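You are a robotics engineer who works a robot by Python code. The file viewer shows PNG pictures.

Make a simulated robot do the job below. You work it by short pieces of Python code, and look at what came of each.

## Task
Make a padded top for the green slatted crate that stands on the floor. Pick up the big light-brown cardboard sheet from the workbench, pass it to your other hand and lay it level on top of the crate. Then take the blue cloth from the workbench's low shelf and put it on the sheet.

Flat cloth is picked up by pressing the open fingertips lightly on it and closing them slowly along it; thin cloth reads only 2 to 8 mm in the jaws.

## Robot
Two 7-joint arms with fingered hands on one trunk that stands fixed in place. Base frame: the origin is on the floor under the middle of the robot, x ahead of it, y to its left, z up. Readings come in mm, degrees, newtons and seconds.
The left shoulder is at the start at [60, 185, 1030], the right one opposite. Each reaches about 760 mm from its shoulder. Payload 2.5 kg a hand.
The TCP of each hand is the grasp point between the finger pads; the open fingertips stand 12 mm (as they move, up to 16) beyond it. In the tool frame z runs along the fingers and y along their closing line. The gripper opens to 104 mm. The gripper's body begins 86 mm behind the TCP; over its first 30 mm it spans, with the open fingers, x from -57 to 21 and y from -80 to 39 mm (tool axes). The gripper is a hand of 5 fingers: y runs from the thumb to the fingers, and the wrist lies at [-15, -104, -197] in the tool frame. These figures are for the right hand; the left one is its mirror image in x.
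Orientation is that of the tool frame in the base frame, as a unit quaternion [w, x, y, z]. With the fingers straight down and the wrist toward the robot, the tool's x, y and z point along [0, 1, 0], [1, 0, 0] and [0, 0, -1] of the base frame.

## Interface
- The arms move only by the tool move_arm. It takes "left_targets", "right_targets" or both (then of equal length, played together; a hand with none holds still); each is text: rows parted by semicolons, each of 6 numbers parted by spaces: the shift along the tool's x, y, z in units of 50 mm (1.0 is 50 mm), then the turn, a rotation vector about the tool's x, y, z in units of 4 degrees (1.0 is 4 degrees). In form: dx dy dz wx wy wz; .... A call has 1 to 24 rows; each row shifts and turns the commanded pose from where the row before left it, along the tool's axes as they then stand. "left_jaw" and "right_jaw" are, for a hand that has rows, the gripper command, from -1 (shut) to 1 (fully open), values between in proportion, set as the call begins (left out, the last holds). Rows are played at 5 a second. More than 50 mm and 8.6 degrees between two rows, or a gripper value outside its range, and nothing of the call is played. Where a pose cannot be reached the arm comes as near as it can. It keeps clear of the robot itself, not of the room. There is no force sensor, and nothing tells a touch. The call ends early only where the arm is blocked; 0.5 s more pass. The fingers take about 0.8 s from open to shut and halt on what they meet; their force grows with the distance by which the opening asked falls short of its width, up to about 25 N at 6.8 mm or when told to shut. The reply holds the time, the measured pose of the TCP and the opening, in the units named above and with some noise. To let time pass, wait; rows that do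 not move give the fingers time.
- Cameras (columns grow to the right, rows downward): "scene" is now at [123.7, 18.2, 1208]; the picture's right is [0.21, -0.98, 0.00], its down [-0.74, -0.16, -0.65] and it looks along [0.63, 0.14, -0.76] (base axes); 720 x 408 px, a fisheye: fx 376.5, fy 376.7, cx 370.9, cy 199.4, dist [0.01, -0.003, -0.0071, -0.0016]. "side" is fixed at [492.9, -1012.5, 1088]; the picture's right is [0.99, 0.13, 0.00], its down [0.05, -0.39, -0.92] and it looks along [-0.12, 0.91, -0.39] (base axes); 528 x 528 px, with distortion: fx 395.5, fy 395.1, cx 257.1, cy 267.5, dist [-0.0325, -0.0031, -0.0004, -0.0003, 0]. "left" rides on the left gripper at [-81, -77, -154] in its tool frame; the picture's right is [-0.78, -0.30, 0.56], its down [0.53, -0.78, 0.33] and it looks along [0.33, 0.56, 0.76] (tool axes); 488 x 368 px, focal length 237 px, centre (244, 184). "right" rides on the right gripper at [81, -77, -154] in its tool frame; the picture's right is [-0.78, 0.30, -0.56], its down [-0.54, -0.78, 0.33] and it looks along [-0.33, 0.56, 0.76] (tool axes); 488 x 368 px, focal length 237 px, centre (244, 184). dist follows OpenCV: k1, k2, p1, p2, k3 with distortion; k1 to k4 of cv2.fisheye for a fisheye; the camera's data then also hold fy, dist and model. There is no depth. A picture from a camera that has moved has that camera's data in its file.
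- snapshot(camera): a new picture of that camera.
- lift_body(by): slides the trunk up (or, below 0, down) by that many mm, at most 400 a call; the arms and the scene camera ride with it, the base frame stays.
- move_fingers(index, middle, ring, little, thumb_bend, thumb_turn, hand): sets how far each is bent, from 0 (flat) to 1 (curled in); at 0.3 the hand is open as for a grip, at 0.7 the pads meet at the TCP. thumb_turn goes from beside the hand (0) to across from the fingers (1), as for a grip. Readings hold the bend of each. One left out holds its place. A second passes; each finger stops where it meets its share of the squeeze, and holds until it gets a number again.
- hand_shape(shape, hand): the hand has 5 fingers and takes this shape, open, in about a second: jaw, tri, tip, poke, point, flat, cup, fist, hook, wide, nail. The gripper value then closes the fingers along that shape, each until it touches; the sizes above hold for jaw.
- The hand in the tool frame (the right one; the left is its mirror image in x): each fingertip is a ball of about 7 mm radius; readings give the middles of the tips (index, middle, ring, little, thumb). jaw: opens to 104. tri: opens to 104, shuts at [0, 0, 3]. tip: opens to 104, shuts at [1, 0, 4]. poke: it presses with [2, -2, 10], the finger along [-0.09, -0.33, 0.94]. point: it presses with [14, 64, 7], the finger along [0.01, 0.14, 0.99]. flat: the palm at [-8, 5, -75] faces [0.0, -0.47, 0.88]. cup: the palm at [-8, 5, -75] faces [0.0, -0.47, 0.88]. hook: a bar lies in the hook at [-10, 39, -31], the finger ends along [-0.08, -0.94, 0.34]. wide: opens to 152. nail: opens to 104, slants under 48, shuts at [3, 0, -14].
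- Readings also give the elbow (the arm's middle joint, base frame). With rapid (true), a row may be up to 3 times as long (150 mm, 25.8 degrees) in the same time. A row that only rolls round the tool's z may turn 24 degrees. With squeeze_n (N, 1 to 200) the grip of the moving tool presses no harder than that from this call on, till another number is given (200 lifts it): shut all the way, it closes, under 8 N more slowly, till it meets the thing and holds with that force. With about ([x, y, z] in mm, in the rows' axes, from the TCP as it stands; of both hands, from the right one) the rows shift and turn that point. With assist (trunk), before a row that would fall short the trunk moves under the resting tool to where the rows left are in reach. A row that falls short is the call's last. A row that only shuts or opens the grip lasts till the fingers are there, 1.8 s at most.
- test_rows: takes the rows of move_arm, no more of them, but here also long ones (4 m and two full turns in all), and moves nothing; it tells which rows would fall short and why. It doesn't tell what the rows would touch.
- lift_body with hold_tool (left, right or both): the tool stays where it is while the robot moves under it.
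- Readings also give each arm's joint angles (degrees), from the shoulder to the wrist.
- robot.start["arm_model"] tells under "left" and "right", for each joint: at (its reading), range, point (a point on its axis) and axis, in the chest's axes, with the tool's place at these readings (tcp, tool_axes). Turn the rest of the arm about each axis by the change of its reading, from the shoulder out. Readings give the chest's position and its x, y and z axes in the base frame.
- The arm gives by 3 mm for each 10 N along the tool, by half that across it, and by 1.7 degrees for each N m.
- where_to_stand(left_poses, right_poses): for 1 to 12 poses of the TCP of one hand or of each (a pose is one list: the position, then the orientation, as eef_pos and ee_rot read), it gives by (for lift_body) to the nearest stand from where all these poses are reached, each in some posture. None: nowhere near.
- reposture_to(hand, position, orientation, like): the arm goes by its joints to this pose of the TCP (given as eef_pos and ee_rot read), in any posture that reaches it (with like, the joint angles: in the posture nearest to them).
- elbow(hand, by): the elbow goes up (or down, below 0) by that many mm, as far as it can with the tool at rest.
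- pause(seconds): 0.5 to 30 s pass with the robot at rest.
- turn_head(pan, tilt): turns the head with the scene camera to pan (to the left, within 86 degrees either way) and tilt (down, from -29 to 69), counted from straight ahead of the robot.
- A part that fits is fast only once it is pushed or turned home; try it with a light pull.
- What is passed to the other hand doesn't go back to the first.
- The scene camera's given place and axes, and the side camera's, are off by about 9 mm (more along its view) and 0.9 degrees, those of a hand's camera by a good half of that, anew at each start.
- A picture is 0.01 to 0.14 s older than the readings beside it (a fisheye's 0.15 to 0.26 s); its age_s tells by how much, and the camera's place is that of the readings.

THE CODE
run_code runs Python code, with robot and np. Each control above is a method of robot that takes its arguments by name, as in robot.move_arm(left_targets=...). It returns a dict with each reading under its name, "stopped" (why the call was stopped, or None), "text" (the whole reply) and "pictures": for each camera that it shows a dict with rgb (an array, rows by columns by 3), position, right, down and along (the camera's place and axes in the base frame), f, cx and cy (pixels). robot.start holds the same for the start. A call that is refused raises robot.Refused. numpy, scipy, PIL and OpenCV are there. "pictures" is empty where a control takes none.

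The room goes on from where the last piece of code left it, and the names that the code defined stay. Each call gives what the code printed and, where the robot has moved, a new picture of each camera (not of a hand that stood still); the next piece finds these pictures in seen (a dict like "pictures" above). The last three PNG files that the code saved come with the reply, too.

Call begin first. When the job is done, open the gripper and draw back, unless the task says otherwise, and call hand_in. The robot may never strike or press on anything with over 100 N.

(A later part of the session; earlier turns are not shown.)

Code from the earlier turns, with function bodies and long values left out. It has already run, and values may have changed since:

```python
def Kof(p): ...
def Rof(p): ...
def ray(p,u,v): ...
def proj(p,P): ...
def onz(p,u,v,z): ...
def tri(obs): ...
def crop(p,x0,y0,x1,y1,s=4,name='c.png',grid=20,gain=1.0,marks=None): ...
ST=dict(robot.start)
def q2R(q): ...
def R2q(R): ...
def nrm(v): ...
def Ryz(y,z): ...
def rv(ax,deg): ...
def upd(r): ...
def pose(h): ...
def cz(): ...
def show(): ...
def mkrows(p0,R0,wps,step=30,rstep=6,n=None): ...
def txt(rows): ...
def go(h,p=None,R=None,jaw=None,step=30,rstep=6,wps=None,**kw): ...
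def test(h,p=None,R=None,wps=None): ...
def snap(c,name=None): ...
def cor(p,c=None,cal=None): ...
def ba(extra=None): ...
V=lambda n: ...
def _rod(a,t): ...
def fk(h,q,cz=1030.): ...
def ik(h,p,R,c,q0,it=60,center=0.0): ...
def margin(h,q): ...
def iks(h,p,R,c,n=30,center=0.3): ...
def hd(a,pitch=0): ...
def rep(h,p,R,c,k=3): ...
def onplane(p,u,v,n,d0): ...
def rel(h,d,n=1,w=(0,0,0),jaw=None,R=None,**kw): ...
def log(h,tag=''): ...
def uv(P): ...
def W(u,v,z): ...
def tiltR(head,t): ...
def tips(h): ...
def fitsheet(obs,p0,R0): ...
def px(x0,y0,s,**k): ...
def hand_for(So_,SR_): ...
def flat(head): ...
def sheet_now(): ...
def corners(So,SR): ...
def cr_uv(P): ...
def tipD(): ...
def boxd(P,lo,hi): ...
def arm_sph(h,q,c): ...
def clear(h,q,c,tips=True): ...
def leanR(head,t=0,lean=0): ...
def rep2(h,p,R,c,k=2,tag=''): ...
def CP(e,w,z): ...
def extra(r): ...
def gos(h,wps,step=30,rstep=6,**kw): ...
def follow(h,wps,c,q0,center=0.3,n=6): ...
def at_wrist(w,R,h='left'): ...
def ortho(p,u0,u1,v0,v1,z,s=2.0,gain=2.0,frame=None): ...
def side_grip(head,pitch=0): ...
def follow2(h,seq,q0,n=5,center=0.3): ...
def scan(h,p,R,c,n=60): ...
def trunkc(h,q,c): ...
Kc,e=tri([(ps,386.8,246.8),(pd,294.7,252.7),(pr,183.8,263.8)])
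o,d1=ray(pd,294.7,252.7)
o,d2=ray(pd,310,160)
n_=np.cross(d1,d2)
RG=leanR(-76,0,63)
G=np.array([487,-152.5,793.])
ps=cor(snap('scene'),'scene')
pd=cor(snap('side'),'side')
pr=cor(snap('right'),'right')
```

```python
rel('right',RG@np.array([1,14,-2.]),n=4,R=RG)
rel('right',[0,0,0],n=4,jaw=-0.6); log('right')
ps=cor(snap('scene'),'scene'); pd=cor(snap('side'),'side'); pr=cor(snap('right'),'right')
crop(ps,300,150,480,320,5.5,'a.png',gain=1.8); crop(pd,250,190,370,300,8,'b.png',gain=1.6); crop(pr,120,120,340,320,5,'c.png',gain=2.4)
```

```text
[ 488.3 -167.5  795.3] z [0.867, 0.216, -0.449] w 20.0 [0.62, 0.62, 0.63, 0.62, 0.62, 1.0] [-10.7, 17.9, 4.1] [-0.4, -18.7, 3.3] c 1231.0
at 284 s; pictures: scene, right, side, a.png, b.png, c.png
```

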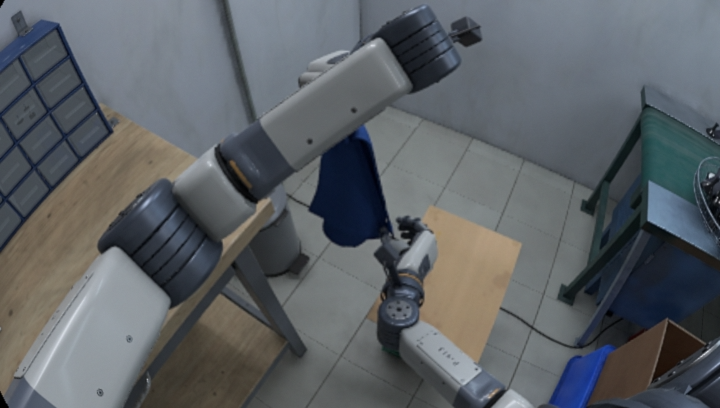

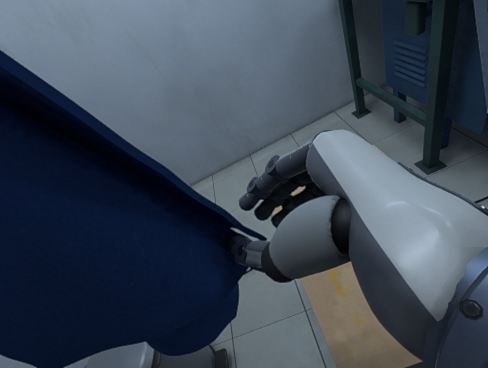

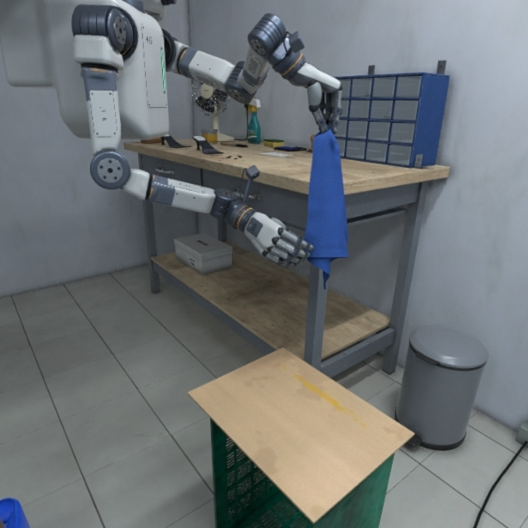

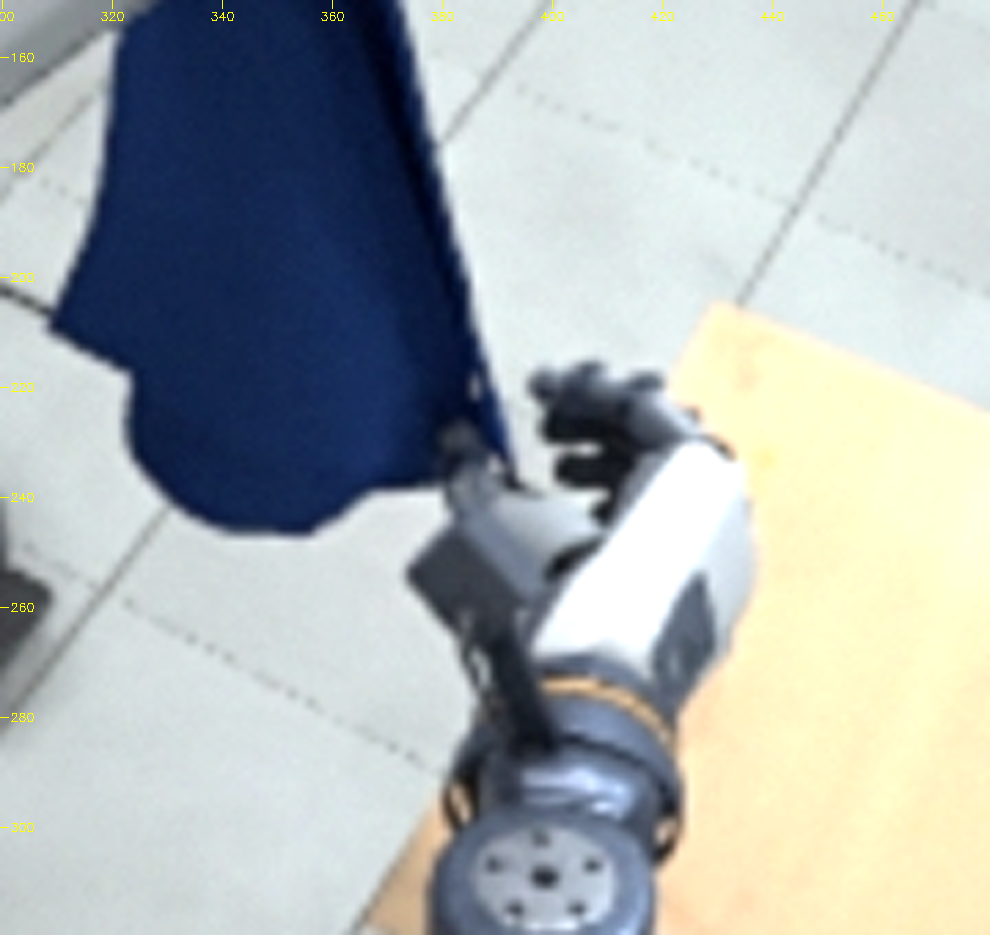

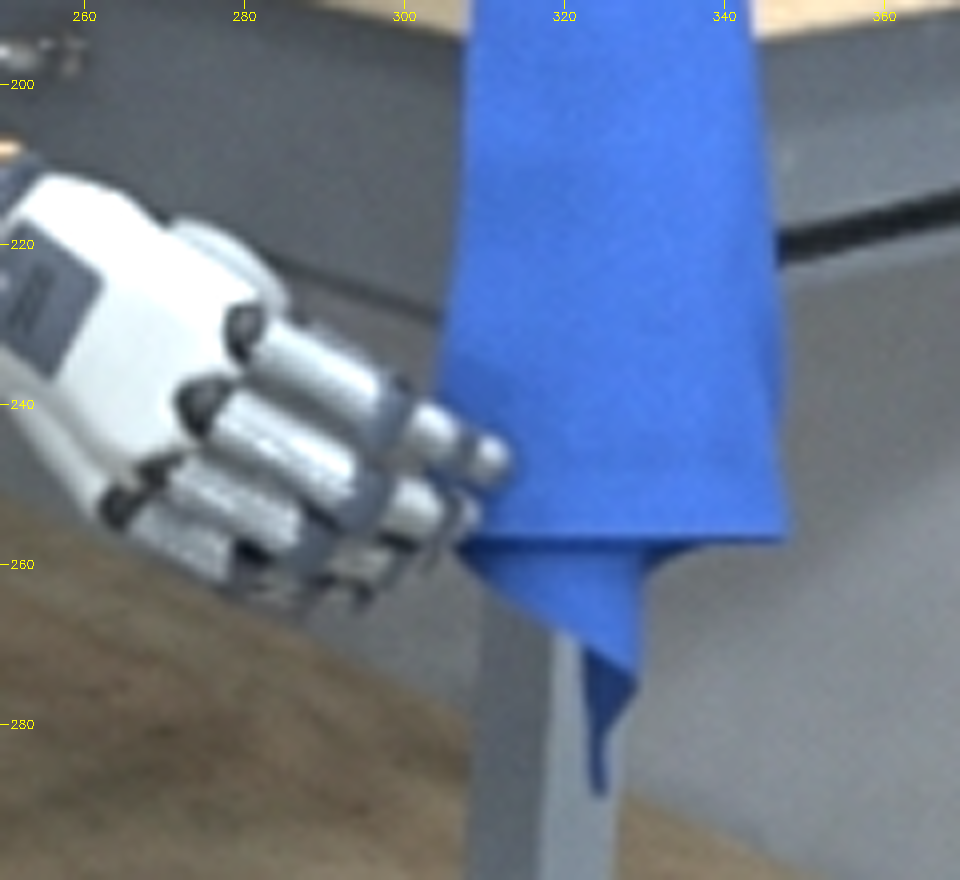

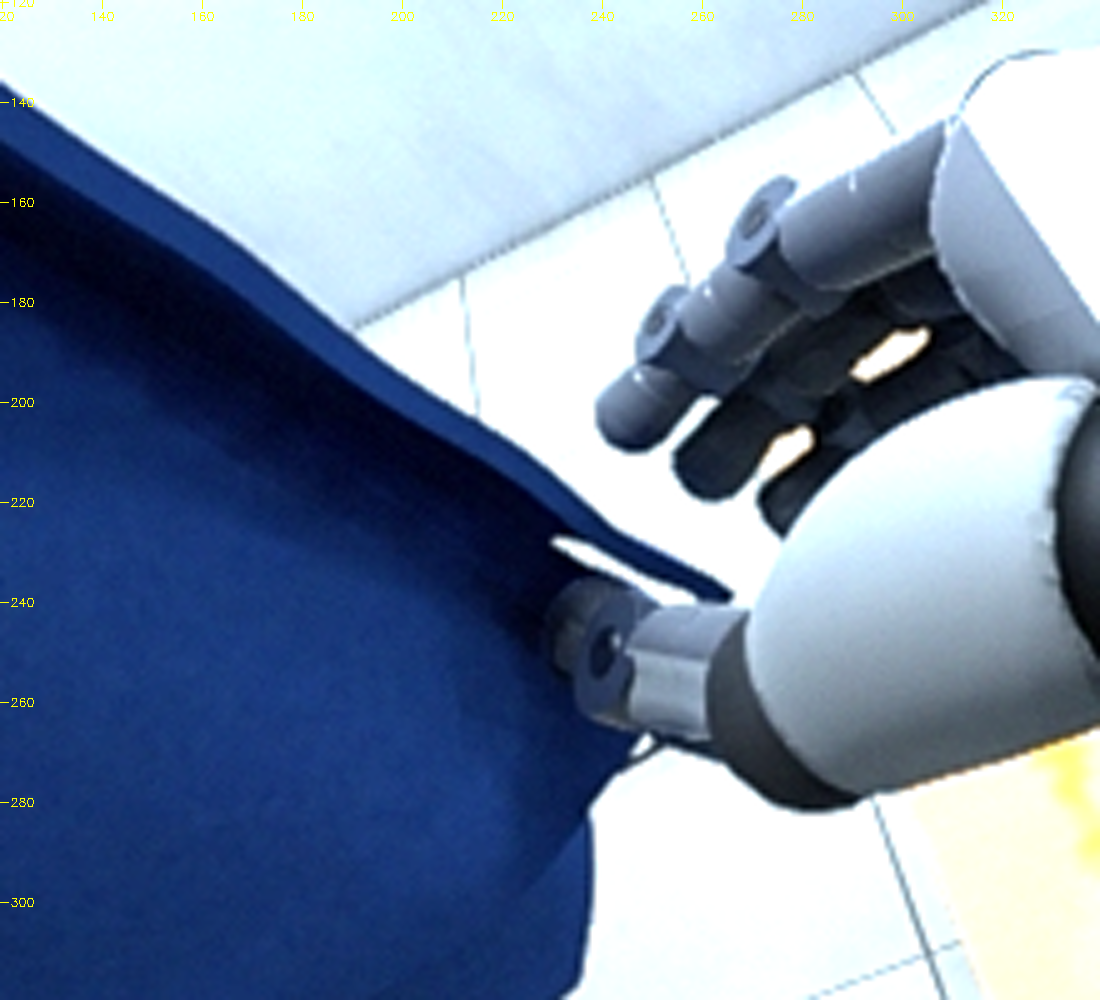

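```python
K2,e=tri([(pr,266.1,238.9),(ps,394.8,238)]); p,R=pose('right'); print(K2,e,R.T@(K2-p))
rel('right',np.array([7,-1,0.]),n=2,R=RG)
rel('right',[0,0,0],n=7,jaw=-1,squeeze_n=12); log('right'); print(ST['right_fingertips'])
d=nrm(pose('right')[0]-pose('left')[0]); print('dist',np.linalg.norm(pose('right')[0]-pose('left')[0]))
rel('right',np.array([0,-45,22.]),n=6,R=RG); log('right')
ps=cor(snap('scene'),'scene'); pd=cor(snap('side'),'side'); pr=cor(snap('right'),'right')
crop(ps,300,130,500,320,5,'a.png',gain=1.8); crop(pd,250,120,380,310,5.5,'b.png',gain=1.6); crop(pr,120,120,340,320,5,'c.png',gain=2.4)
```

```text
[ 476.3 -165.7  781.6] [1.8 1.8] [-17.3  -4.7  -3.9]
 [ 495.9 -168.4  794.2] z [0.867, 0.216, -0.449] w 0.0 [0.66, 0.71, 0.72, 0.72, 0.7, 1.0] [-11.1, 2.9, 4.9] [-1.2, -8.3, 4.2] c 1231.0
[[5.6, 5.5, 4.9], [-11.1, 2.9, 4.9], [-27.3, 0.6, -0.8], [-43.0, 2.4, -12.0], [-1.2, -8.3, 4.2]]
dist 263.110091026551
 [ 495.9 -211.4  818.1] z [0.865, 0.215, -0.454] w 0.0 [0.66, 0.71, 0.72, 0.72, 0.7, 1.0] [-11.1, 2.9, 4.9] [-1.2, -8.3, 4.2] c 1231.4
at 289 s; pictures: scene, right, side, a.png, b.png, c.png
```

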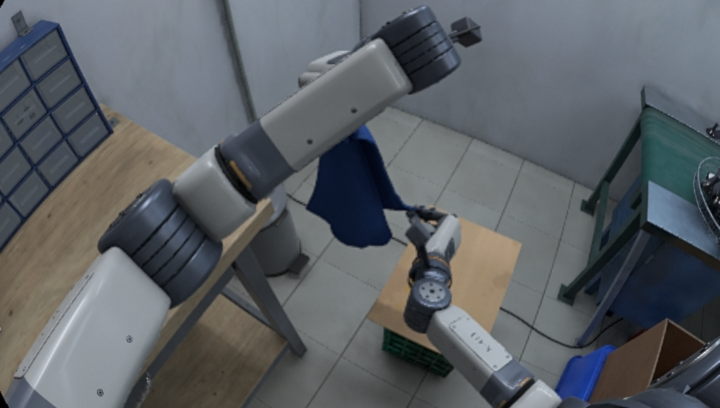

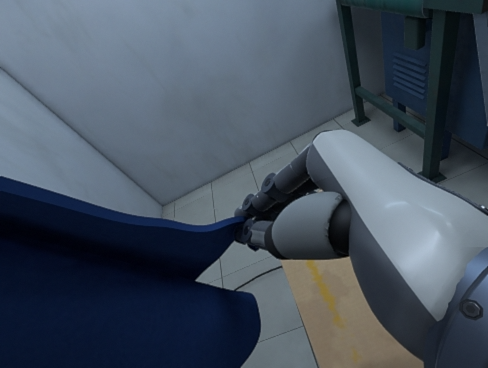

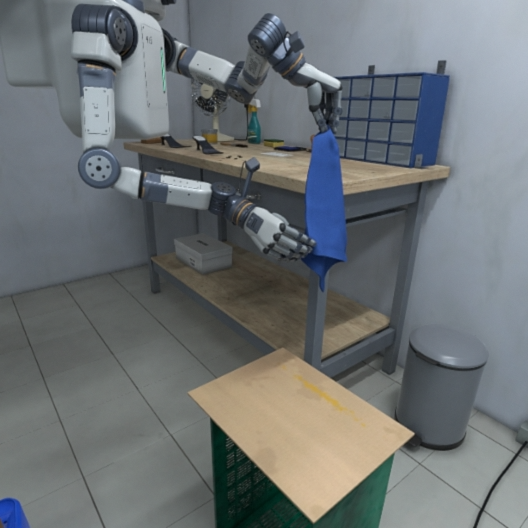

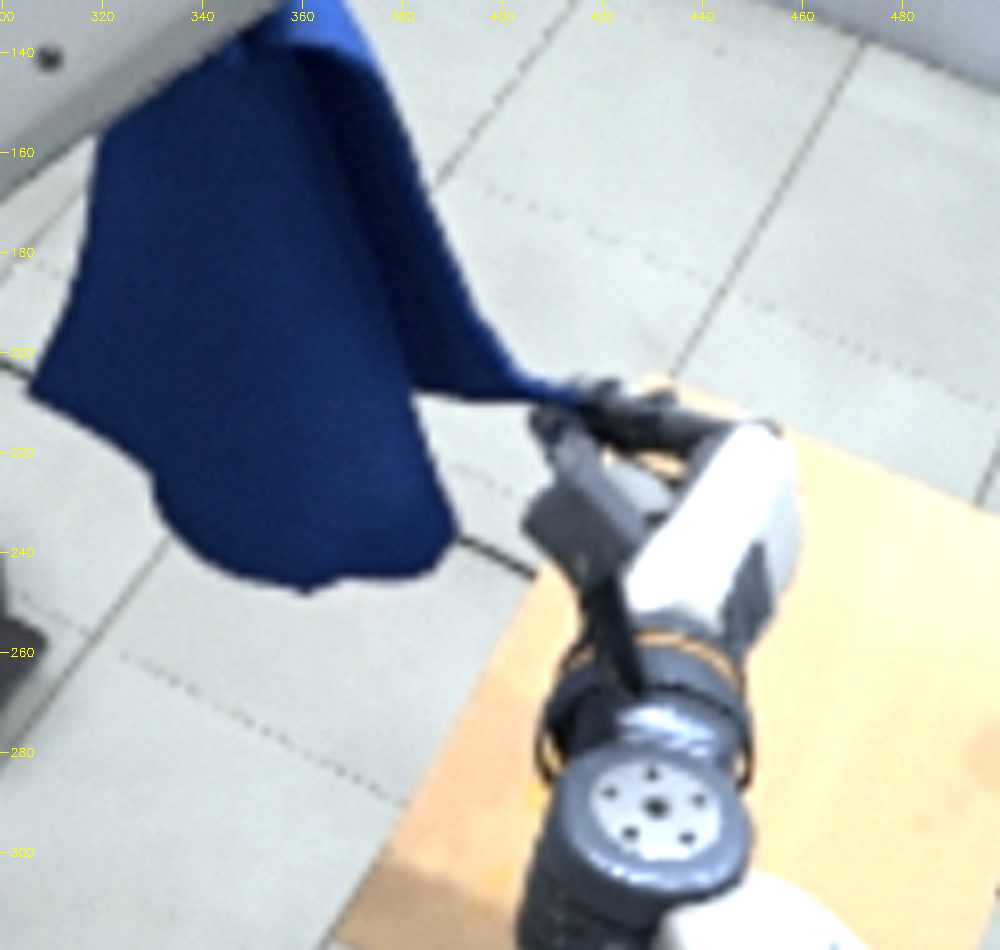

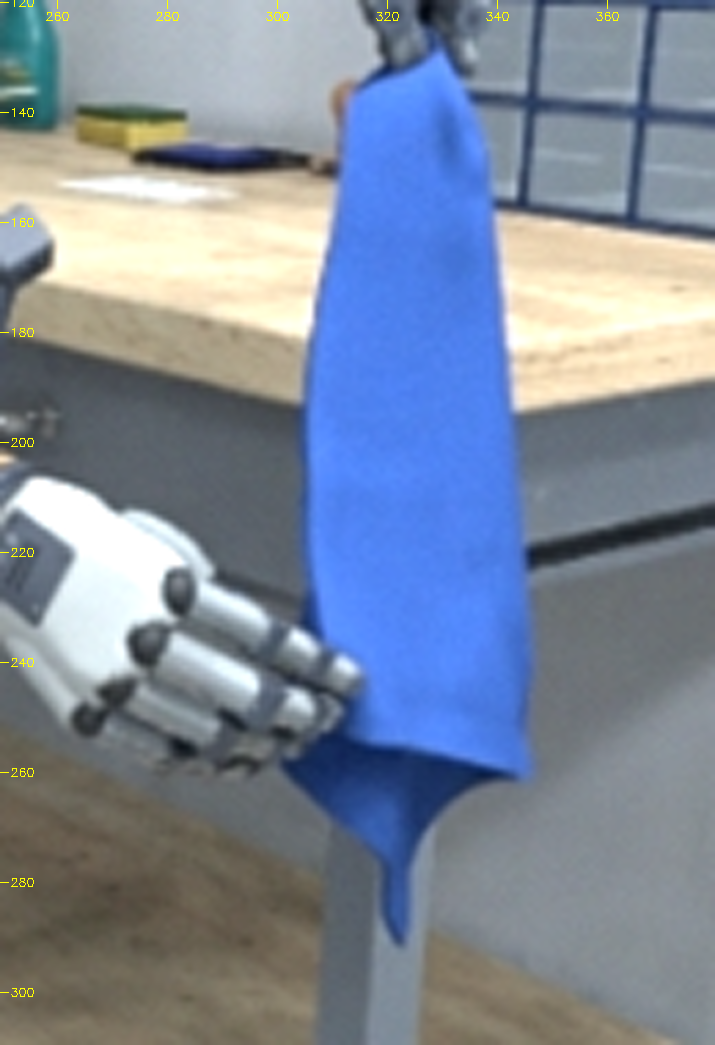

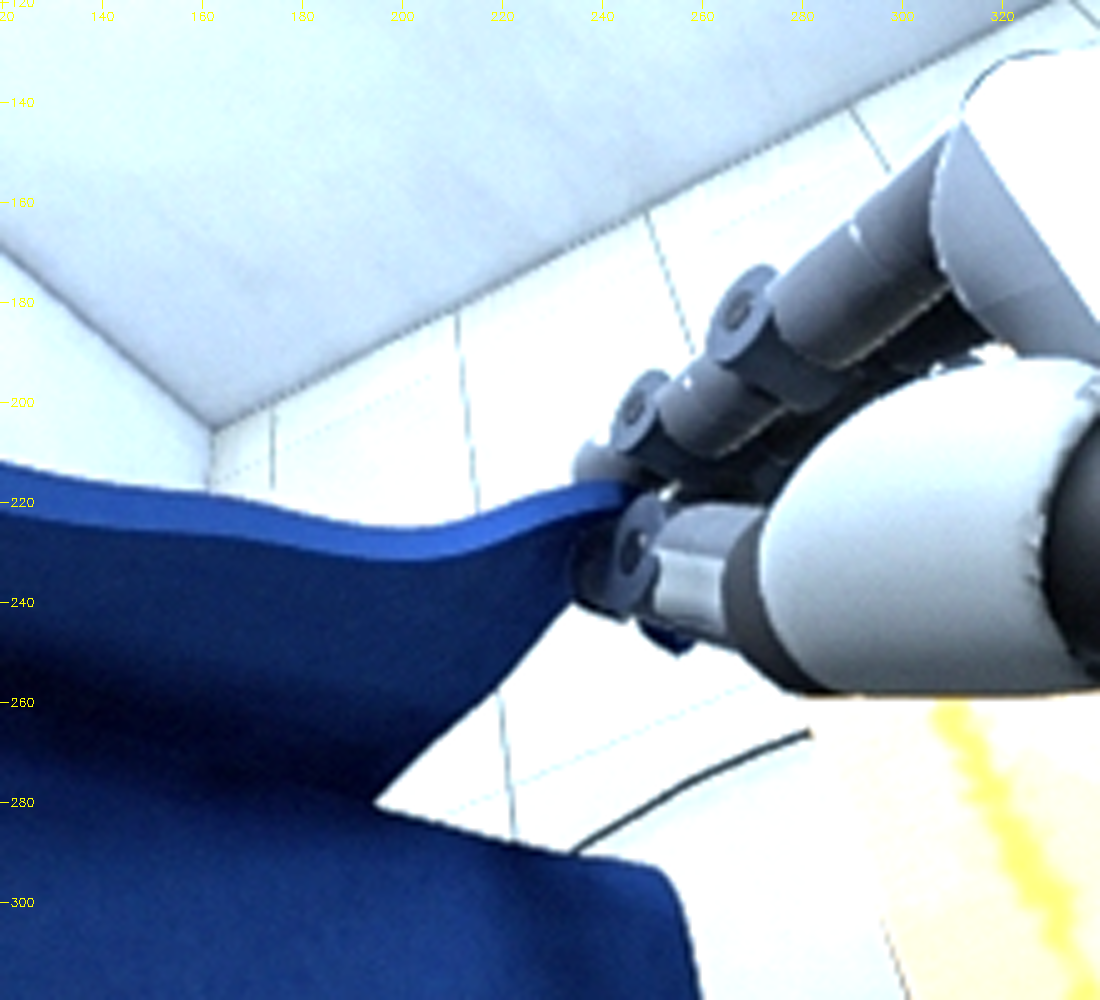

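```python
def go2(wps,step=14,rstep=3,jaw=None):
    (pl,Rl),(pr_,Rr_)=pose('left'),pose('right'); RL_,RR_,TL,TR=[],[],[],[]
    for (l,lR),(r_,rR) in wps:
        lR=Rl if lR is None else lR; rR=Rr_ if rR is None else rR
        n=max(len(mkrows(pl,Rl,[(l,lR)],step,rstep)),len(mkrows(pr_,Rr_,[(r_,rR)],step,rstep)))
        RL_+=mkrows(pl,Rl,[(l,lR)],n=n); RR_+=mkrows(pr_,Rr_,[(r_,rR)],n=n)
        TL+=mkrows(pl,Rl,[(l,lR)],n=2); TR+=mkrows(pr_,Rr_,[(r_,rR)],n=2)
        pl,Rl,pr_,Rr_=np.array(l,float),lR,np.array(r_,float),rR
    t=robot.test_rows(left_targets=txt(TL),right_targets=txt(TR))['text']
    if 'every row' not in t or 'fall short' in t: print('NOT RUN',t); return False
    for i in range(0,len(RL_),24):
        r=upd(robot.move_arm(left_targets=txt(RL_[i:i+24]),right_targets=txt(RR_[i:i+24])))
        if r['stopped']: print('STOP',r['stopped']); break
    e=max(np.linalg.norm(pose('left')[0]-pl),np.linalg.norm(pose('right')[0]-pr_)); st2(); print('err %.0f'%e); return e<8
def st2():
    for h in('left','right'): print(h,cr_uv(pose(h)[0]),'q',np.round(ST[h+'_joint angles']).astype(int).tolist(),'elb',ST[h+'_elbow'],clear(h,ST[h+'_joint angles'],cz(),False),ST[h+'_fingertips'][0],ST[h+'_fingertips'][4])
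    print('dist %.0f'%np.linalg.norm(pose('left')[0]-pose('right')[0]),'c',cz())
go2([(([510,-105,1025],leanR(18,12)),([570,-260,850],leanR(-50,10,45))),((CP(8,160,990),leanR(10,15)),(CP(262,150,935),leanR(-20,22,22))),((CP(8,140,960),leanR(5,15)),(CP(270,140,960),leanR(-5,25,15)))])
upd(robot.turn_head(pan=-30,tilt=52))
pd=cor(snap('side'),'side'); crop(pd,230,100,470,340,4,'b.png',gain=1.6)
```

```text
left [  7.5 140.1 960.1] q [72, -13, -93, 74, 21, -90, 95] elb [308.9, 104.2, 1146.1] hand-top 178, trunk 99 [-7.6, 11.5, 5.6] [-5.6, -7.3, 2.3]
right [271.  137.  959.3] q [89, 40, -137, 46, 59, 12, 76] elb [275.2, -348.5, 1213.2] cam-top 336, trunk 194 [5.0, 5.5, 5.6] [0.0, -7.0, 4.4]
dist 264 c 1229.5
err 3
at 299 s; pictures: scene, right, left, side, b.png
```

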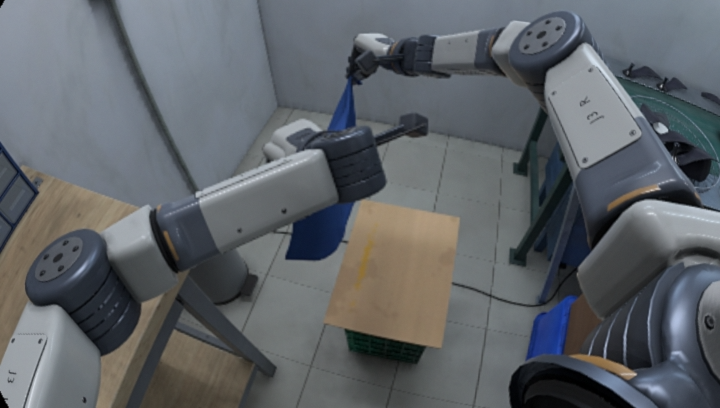

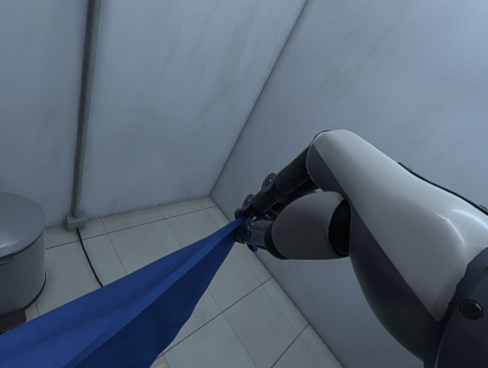

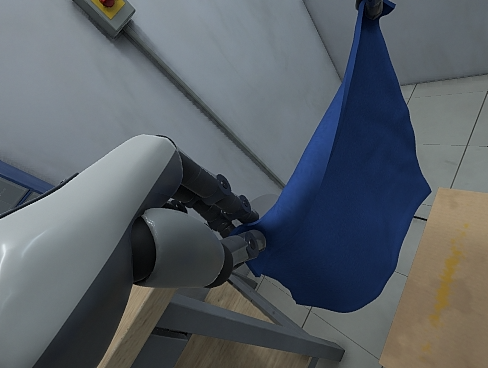

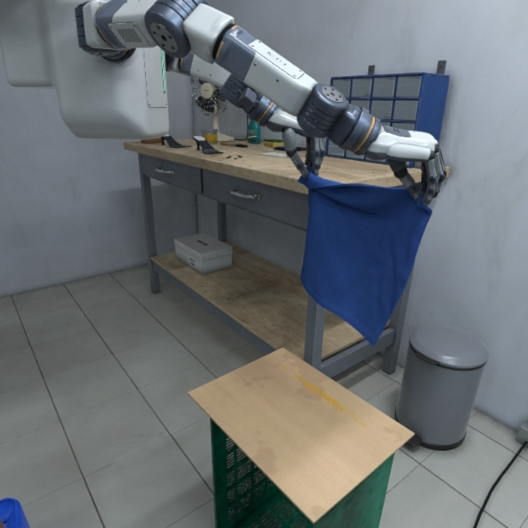

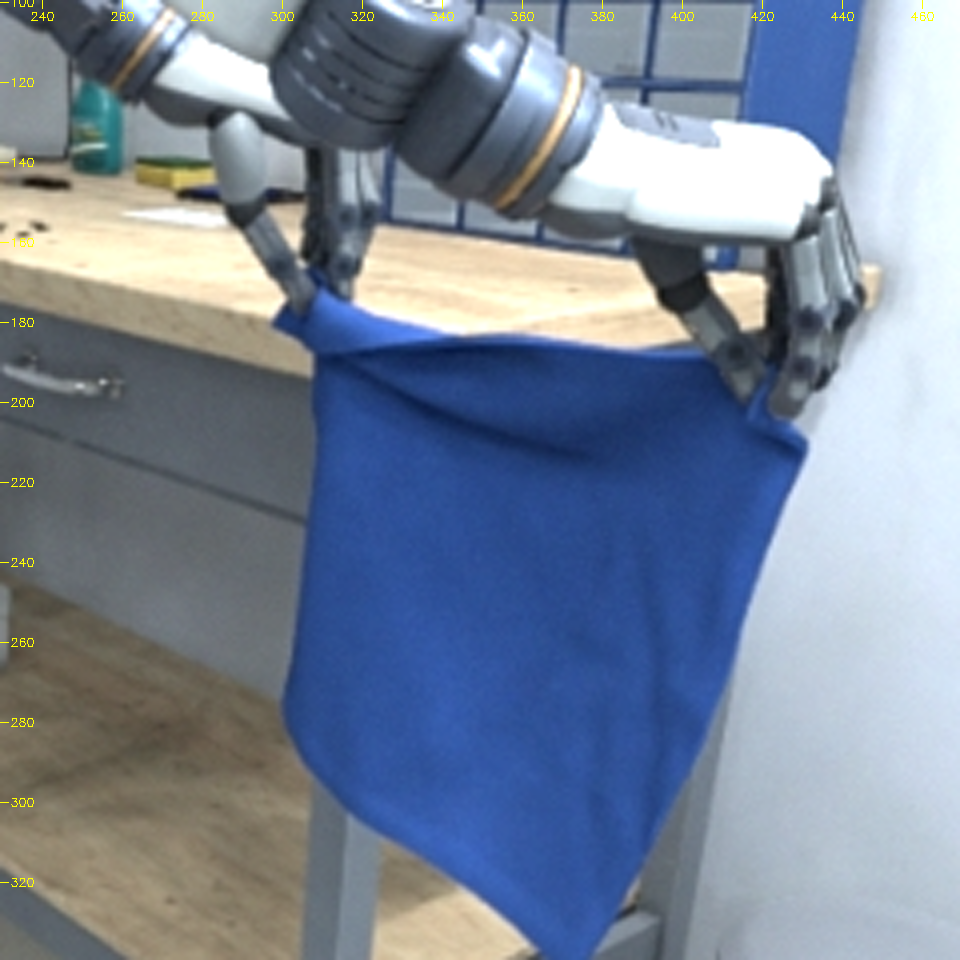

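```python
ps=cor(snap('scene'),'scene'); pd=cor(snap('side'),'side'); pl=cor(snap('left'),'left')
for nm,o in(('far corner',[(pd,371,344),(pl,431,191)]),('near corner',[(ps,286,259),(pl,296,303)]),('bulge',[(ps,315,260),(pl,350,311),(pd,305,290)])):
    P,e=tri(o); print(nm,cr_uv(P),e)
crop(ps,250,150,400,300,6,'a.png',gain=2); crop(pl,220,0,488,330,3,'c.png',gain=1.8)
seqL=[(CP(8,140,800),leanR(5,15),1070),(CP(8,70,660),leanR(-15,15),950),(CP(8,-10,570),leanR(-40,18),860),(CP(8,-80,492),leanR(-58,18),780)]
seqR=[(CP(272,150,800),leanR(-5,25,15),1070),(CP(272,50,680),leanR(0,20,10),950),(CP(272,-50,580),leanR(0,15,10),860),(CP(272,-145,490),leanR(0,12,5),780)]
for o in follow2('left',[(*pose('left'),cz())]+seqL,ST['left_joint angles']): print('L   ',o)
for o in follow2('right',[(*pose('right'),cz())]+seqR,ST['right_joint angles']): print('R   ',o)
```

```text
far corner [231.2 117.  645.8] [1. 1.]
near corner [-31.9 205.9 738.8] [0.8 0.8]
bulge [  2.7 161.9 673.4] [8.3 7.5 3.5]
L    ([51, -16, -70, 74, -7, -93, 74], 7, 'upper-top 163, trunk 64')
L    ([50, -16, -70, 74, -8, -92, 73], 7, 'upper-top 85, trunk 62')
L    ([45, -15, -73, 80, -7, -81, 64], 7, 'upper-top 113, trunk 49')
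L    ([44, -14, -77, 84, 1, -66, 50], 7, 'hand-sheet 132, trunk 47')
L    ([47, -18, -80, 79, 14, -54, 37], 5, 'hand-sheet 54, trunk 49')
R    ([82, 44, -116, 46, 14, 8, 106], 27, 'cam-top 336, trunk 198')
R    ([81, 41, -115, 42, 10, 9, 110], 27, 'cam-top 284, trunk 193')
R    ([84, 57, -112, 52, -19, 17, 127], 27, 'hand-sheet 238, trunk 217')
R    ([67, 67, -84, 50, -42, 32, 134], 27, 'hand-sheet 138, trunk 229')
R    ([55, 74, -70, 48, -44, 38, 126], 27, 'hand-sheet 50, trunk 237')
at 300 s; pictures: a.png, c.png
```

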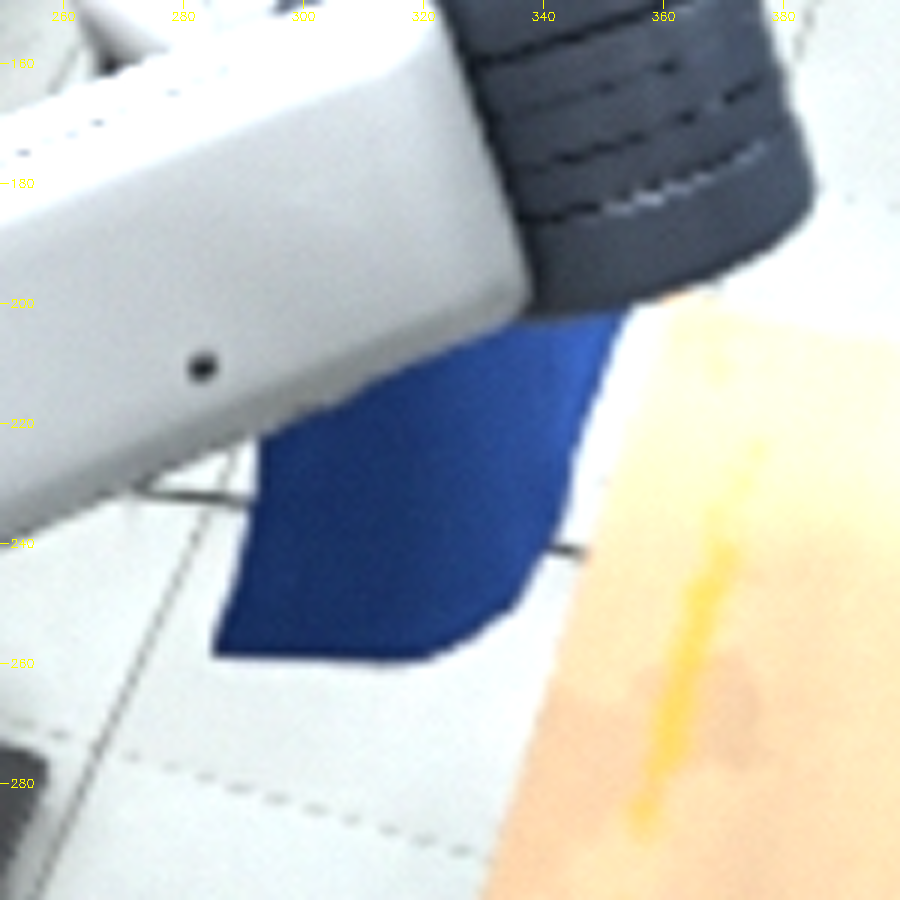

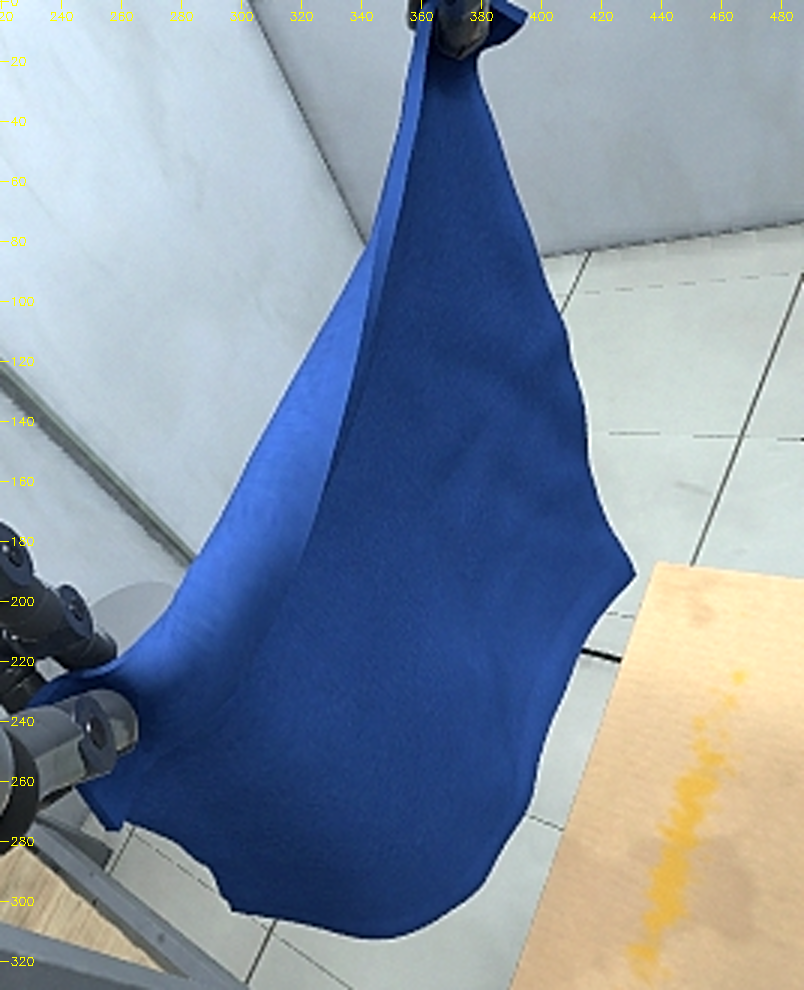

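```python
ok=go2([((CP(10,175,900),leanR(5,15)),(CP(266,195,965),leanR(-5,28,12)))])
S_=arm_sph('left',ST['left_joint angles'],cz()); vm=max(uv(s[0])[1]+s[1] for s in S_[:-5]); print('left max v',vm)
if ok and vm<-25:
    upd(robot.lift_body(by=-195)); st2()
pd=cor(snap('side'),'side'); crop(pd,170,200,470,528,3,'b.png',gain=1.4)
```

```text
left [  9.6 174.5 899.6] q [62, -10, -93, 67, 11, -80, 93] elb [294.2, 120.9, 1108.9] hand-top 123, trunk 91 [-7.6, 11.5, 5.6] [-5.6, -7.3, 2.3]
right [265.9 194.8 964.9] q [81, 34, -116, 41, 60, 2, 60] elb [291.8, -323.1, 1188.4] cam-top 291, trunk 183 [5.0, 5.5, 5.6] [0.0, -7.0, 4.4]
dist 265 c 1231.7
err 1
left max v -41.71839792825
left [ 10.6 175.3 705.7] q [63, -10, -93, 67, 12, -80, 93] elb [293.7, 121.5, 917.2] upper-top 42, trunk 91 [-7.6, 11.5, 5.6] [-5.6, -7.3, 2.3]
right [265.2 195.8 771.9] q [82, 34, -116, 41, 61, 2, 60] elb [287.9, -322.7, 990.3] cam-top 240, trunk 183 [5.0, 5.5, 5.6] [0.0, -7.0, 4.4]
dist 264 c 1035.9
at 305 s; pictures: scene, right, left, side, b.png
```

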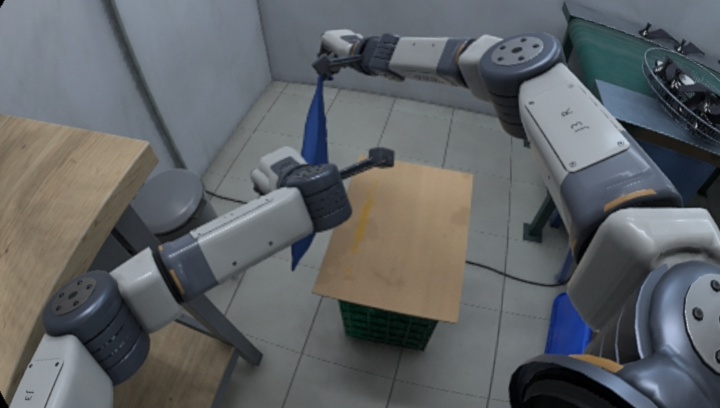

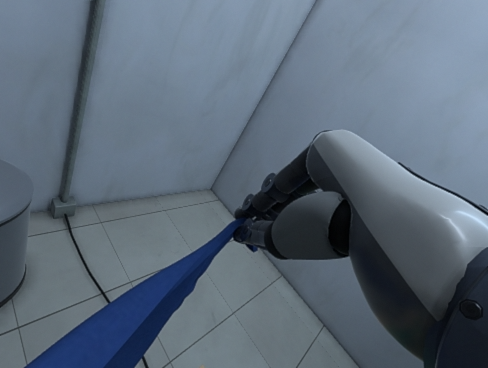

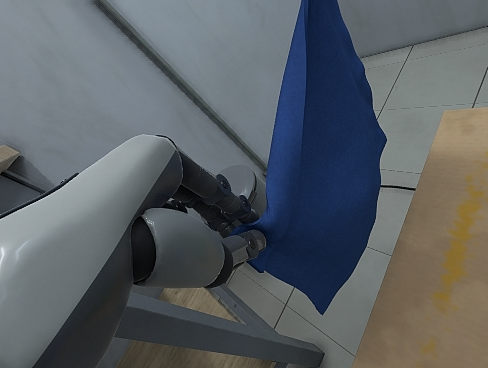

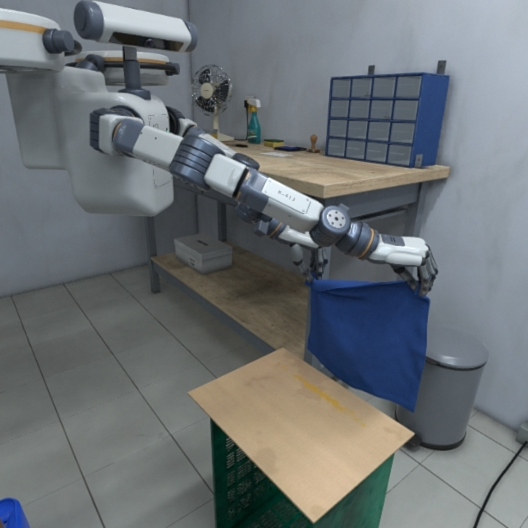

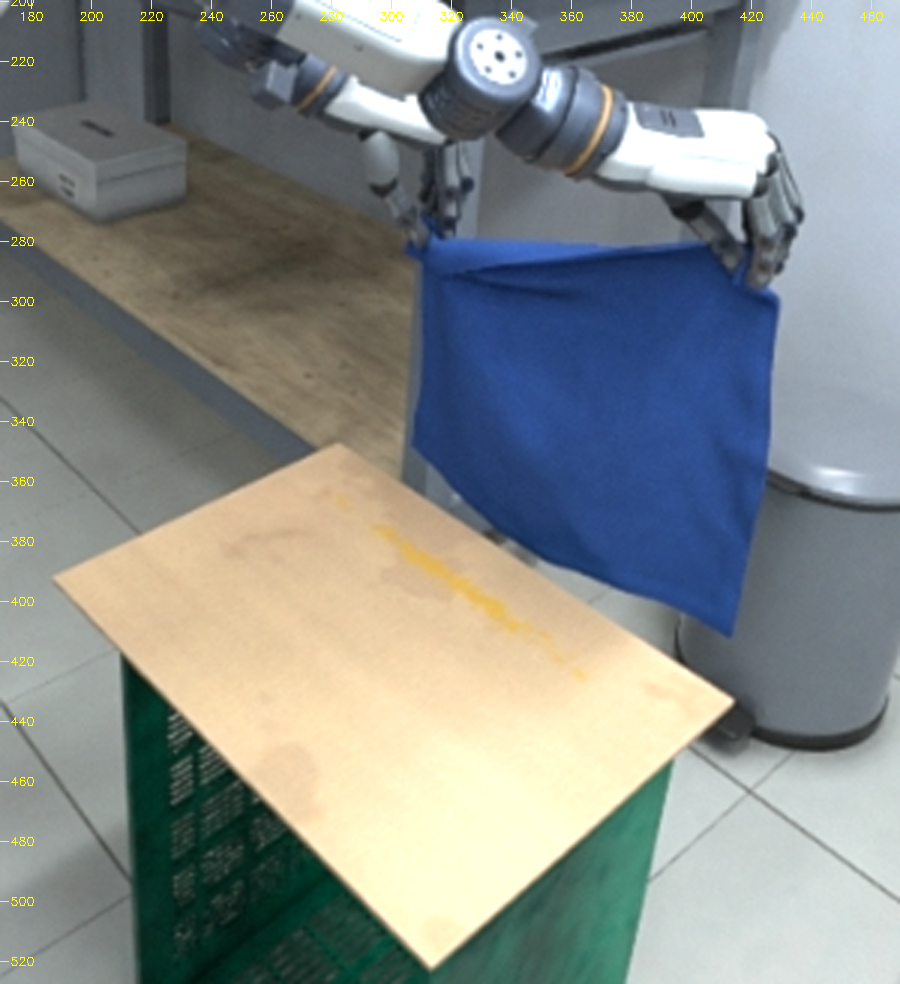

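```python
ok=go2([((CP(10,160,683),leanR(3,15)),(CP(266,178,750),leanR(-5,28,12))),((CP(10,100,668),leanR(-8,15)),(CP(266,105,735),leanR(-5,25,12))),((CP(10,45,625),leanR(-20,15)),(CP(266,45,690),leanR(-3,22,10)))],step=10,rstep=2)
pd=cor(snap('side'),'side'); crop(pd,170,220,470,528,3,'b.png',gain=1.4)
```

```text
NOT RUN left hand would fall short: row 6 (row 6: the arm would meet the robot's body; short by 12.0 mm and 2.0 degrees; the last pose is in reach with the trunk moved by -50.0 mm; with assist the robot looks for a place from which the rows are in reach)
left fingertips at the last pose, as now bent (base frame): [[432.0, -237.0, 621.0], [433.0, -217.0, 622.0], [432.0, -200.0, 624.0], [437.0, -186.0, 636.0], [416.0, -229.0, 619.0]]
right fingertips at the last pose, as now bent (base frame): [[622.0, -394.0, 687.0], [619.0, -409.0, 684.0], [615.0, -426.0, 684.0], [613.0, -443.0, 693.0], [609.0, -398.0, 682.0]]
at 305 s; pictures: scene, side, b.png
```

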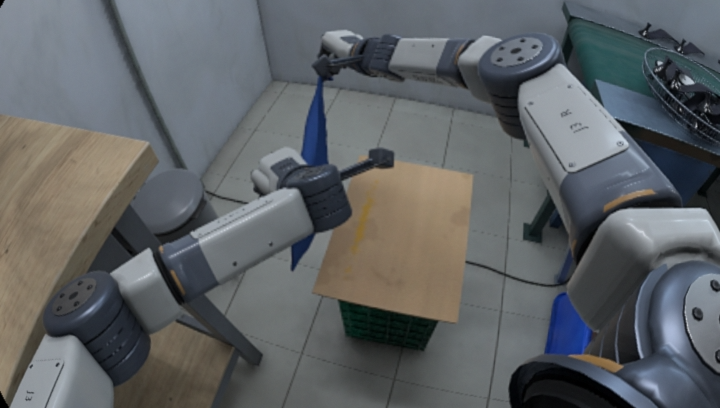

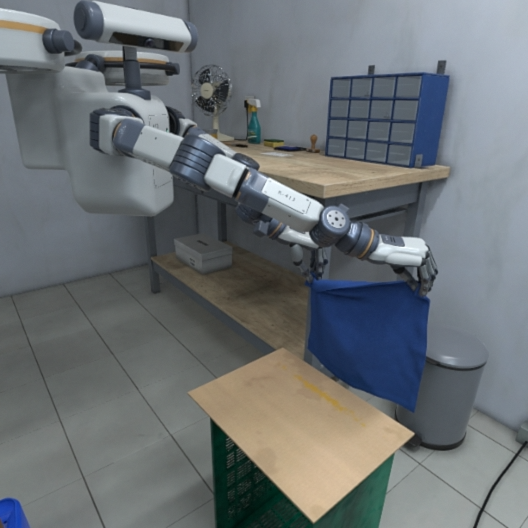

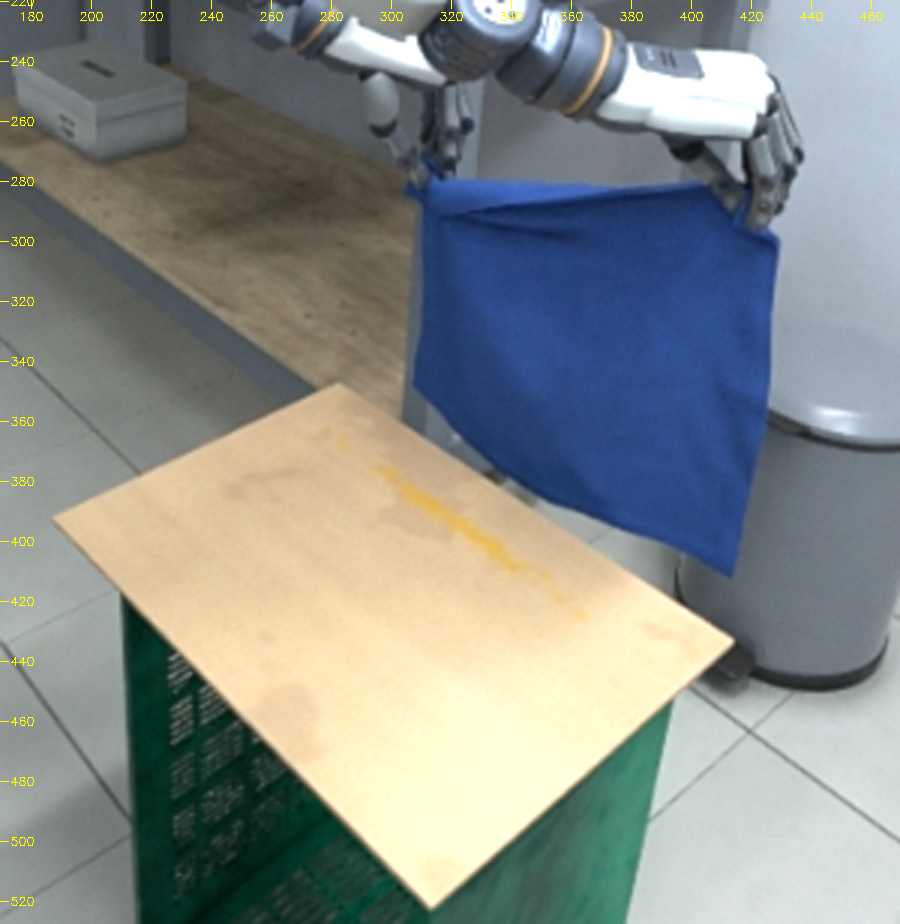

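```python
ok=go2([((CP(10,160,683),leanR(3,15)),(CP(266,178,750),leanR(-5,28,12))),((CP(10,100,668),leanR(-10,15)),(CP(266,105,735),leanR(-5,25,12)))],step=10,rstep=2)
if ok:
    for by in(-70,-70):
        r=upd(robot.lift_body(by=by,hold_tool='both')); print(r['stopped']); st2()
pd=cor(snap('side'),'side'); crop(pd,170,220,470,528,3,'b.png',gain=1.4)
```

```text
left [  9.5 100.4 668. ] q [53, -12, -93, 68, 2, -72, 86] elb [268.6, 107.5, 881.0] upper-top 69, trunk 68 [-6.0, 12.2, 6.0] [-5.9, -7.6, 3.0]
right [266.1 104.5 733.9] q [80, 47, -121, 49, 58, 10, 62] elb [252.2, -370.7, 992.2] hand-sheet 288, trunk 202 [5.0, 5.5, 5.6] [0.0, -7.0, 4.4]
dist 265 c 1035.8
err 1
None
left [  9.1  99.9 668.2] q [60, -11, -88, 78, 8, -81, 82] elb [285.3, 116.6, 835.9] upper-top 52, trunk 85 [-6.0, 12.2, 6.0] [-5.9, -7.6, 3.0]
right [267.2 103.6 734.1] q [98, 50, -135, 60, 53, 5, 73] elb [243.6, -384.3, 978.9] hand-sheet 289, trunk 210 [5.0, 5.5, 5.6] [0.0, -7.0, 4.4]
dist 266 c 966.6
None
left [  9.2 100.6 666.7] q [66, -11, -81, 84, 14, -89, 77] elb [299.3, 114.7, 792.9] upper-top 57, trunk 96 [-6.0, 12.2, 6.0] [-5.9, -7.6, 3.0]
right [267.3 104.  734.6] q [115, 49, -147, 65, 13, 6, 120] elb [233.7, -382.8, 961.3] hand-sheet 291, trunk 206 [5.0, 5.5, 5.6] [0.0, -7.0, 4.4]
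dist 267 c 898.9
at 312 s; pictures: scene, right, left, side, b.png
```

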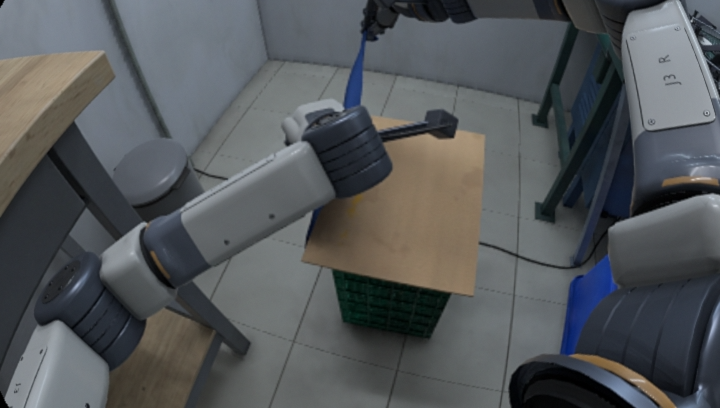

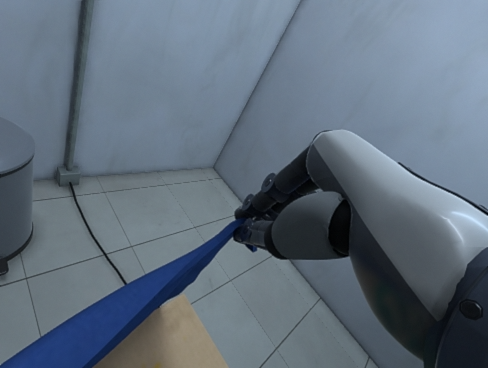

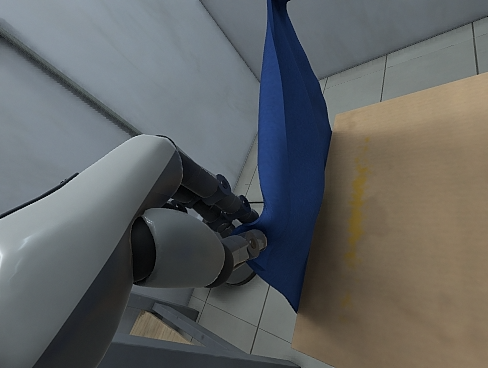

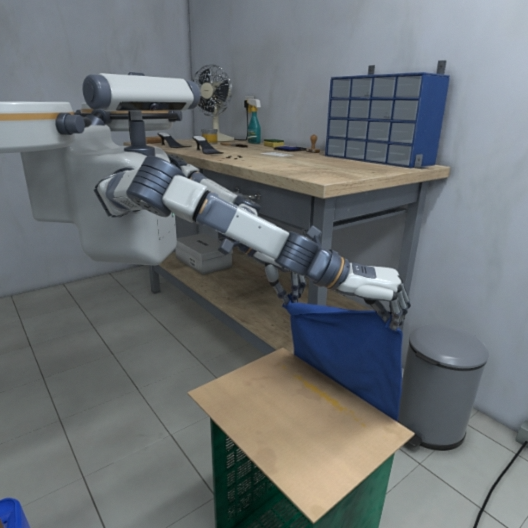

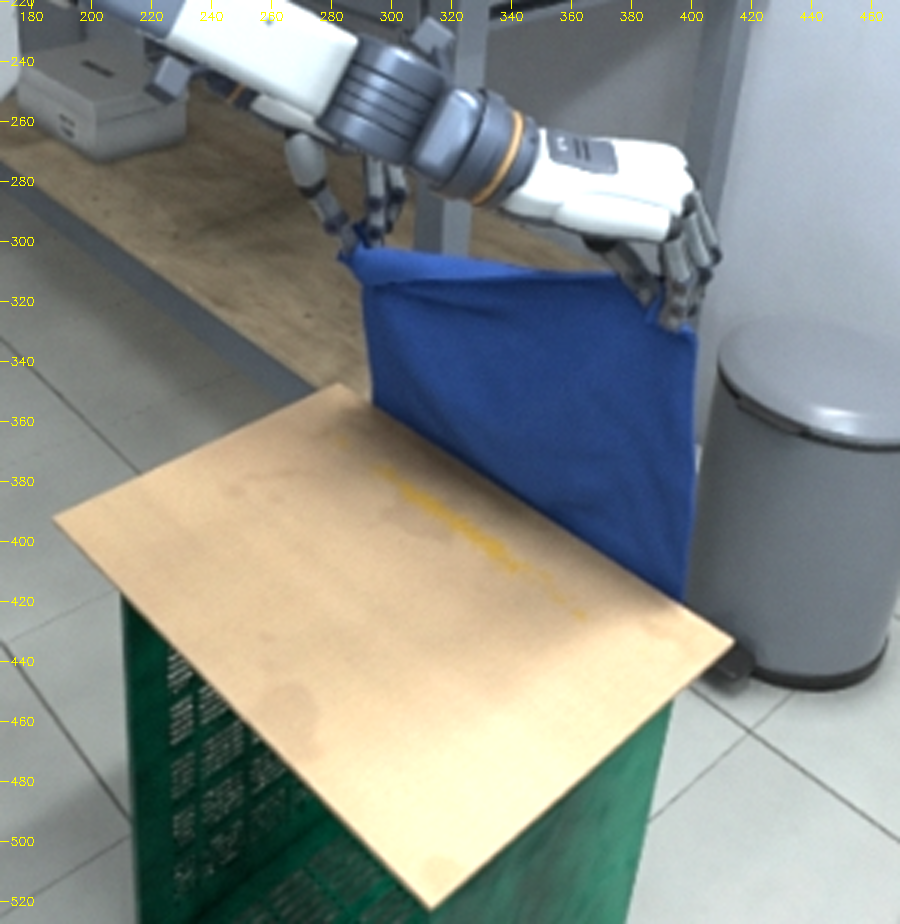

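```python
ok=go2([((CP(10,42,625),leanR(-22,15)),(CP(266,40,690),leanR(-3,22,10))),((CP(10,-12,570),leanR(-38,17)),(CP(266,-30,628),leanR(-3,18,8)))],step=9,rstep=2)
if ok:
    r=upd(robot.lift_body(by=-110,hold_tool='both')); print(r['stopped']); st2()
pd=cor(snap('side'),'side'); crop(pd,170,260,470,528,3.5,'b.png',gain=1.4)
```

```text
left [ 11.1 -12.4 570.8] q [55, -14, -93, 77, 6, -61, 69] elb [269.8, 96.3, 749.9] upper-top 111, trunk 69 [-6.0, 12.2, 6.0] [-6.5, -6.6, 3.2]
right [265.1 -31.8 626.7] q [100, 67, -136, 64, 1, 13, 112] elb [179.7, -432.7, 905.2] hand-sheet 185, trunk 231 [5.0, 5.5, 5.6] [0.0, -7.0, 4.4]
dist 261 c 898.4
err 2
None
left [ 11.9 -13.1 571.2] q [64, -15, -83, 88, 18, -75, 62] elb [290.2, 93.5, 685.1] upper-drawer 122, trunk 88 [-6.0, 12.2, 6.0] [-6.5, -6.6, 3.2]
right [265.2 -29.9 625.4] q [127, 69, -147, 71, -43, 22, 156] elb [156.3, -435.9, 843.6] hand-sheet 184, trunk 233 [5.0, 5.5, 5.6] [0.0, -7.0, 4.4]
dist 260 c 790.5
at 319 s; pictures: scene, right, left, side, b.png
```

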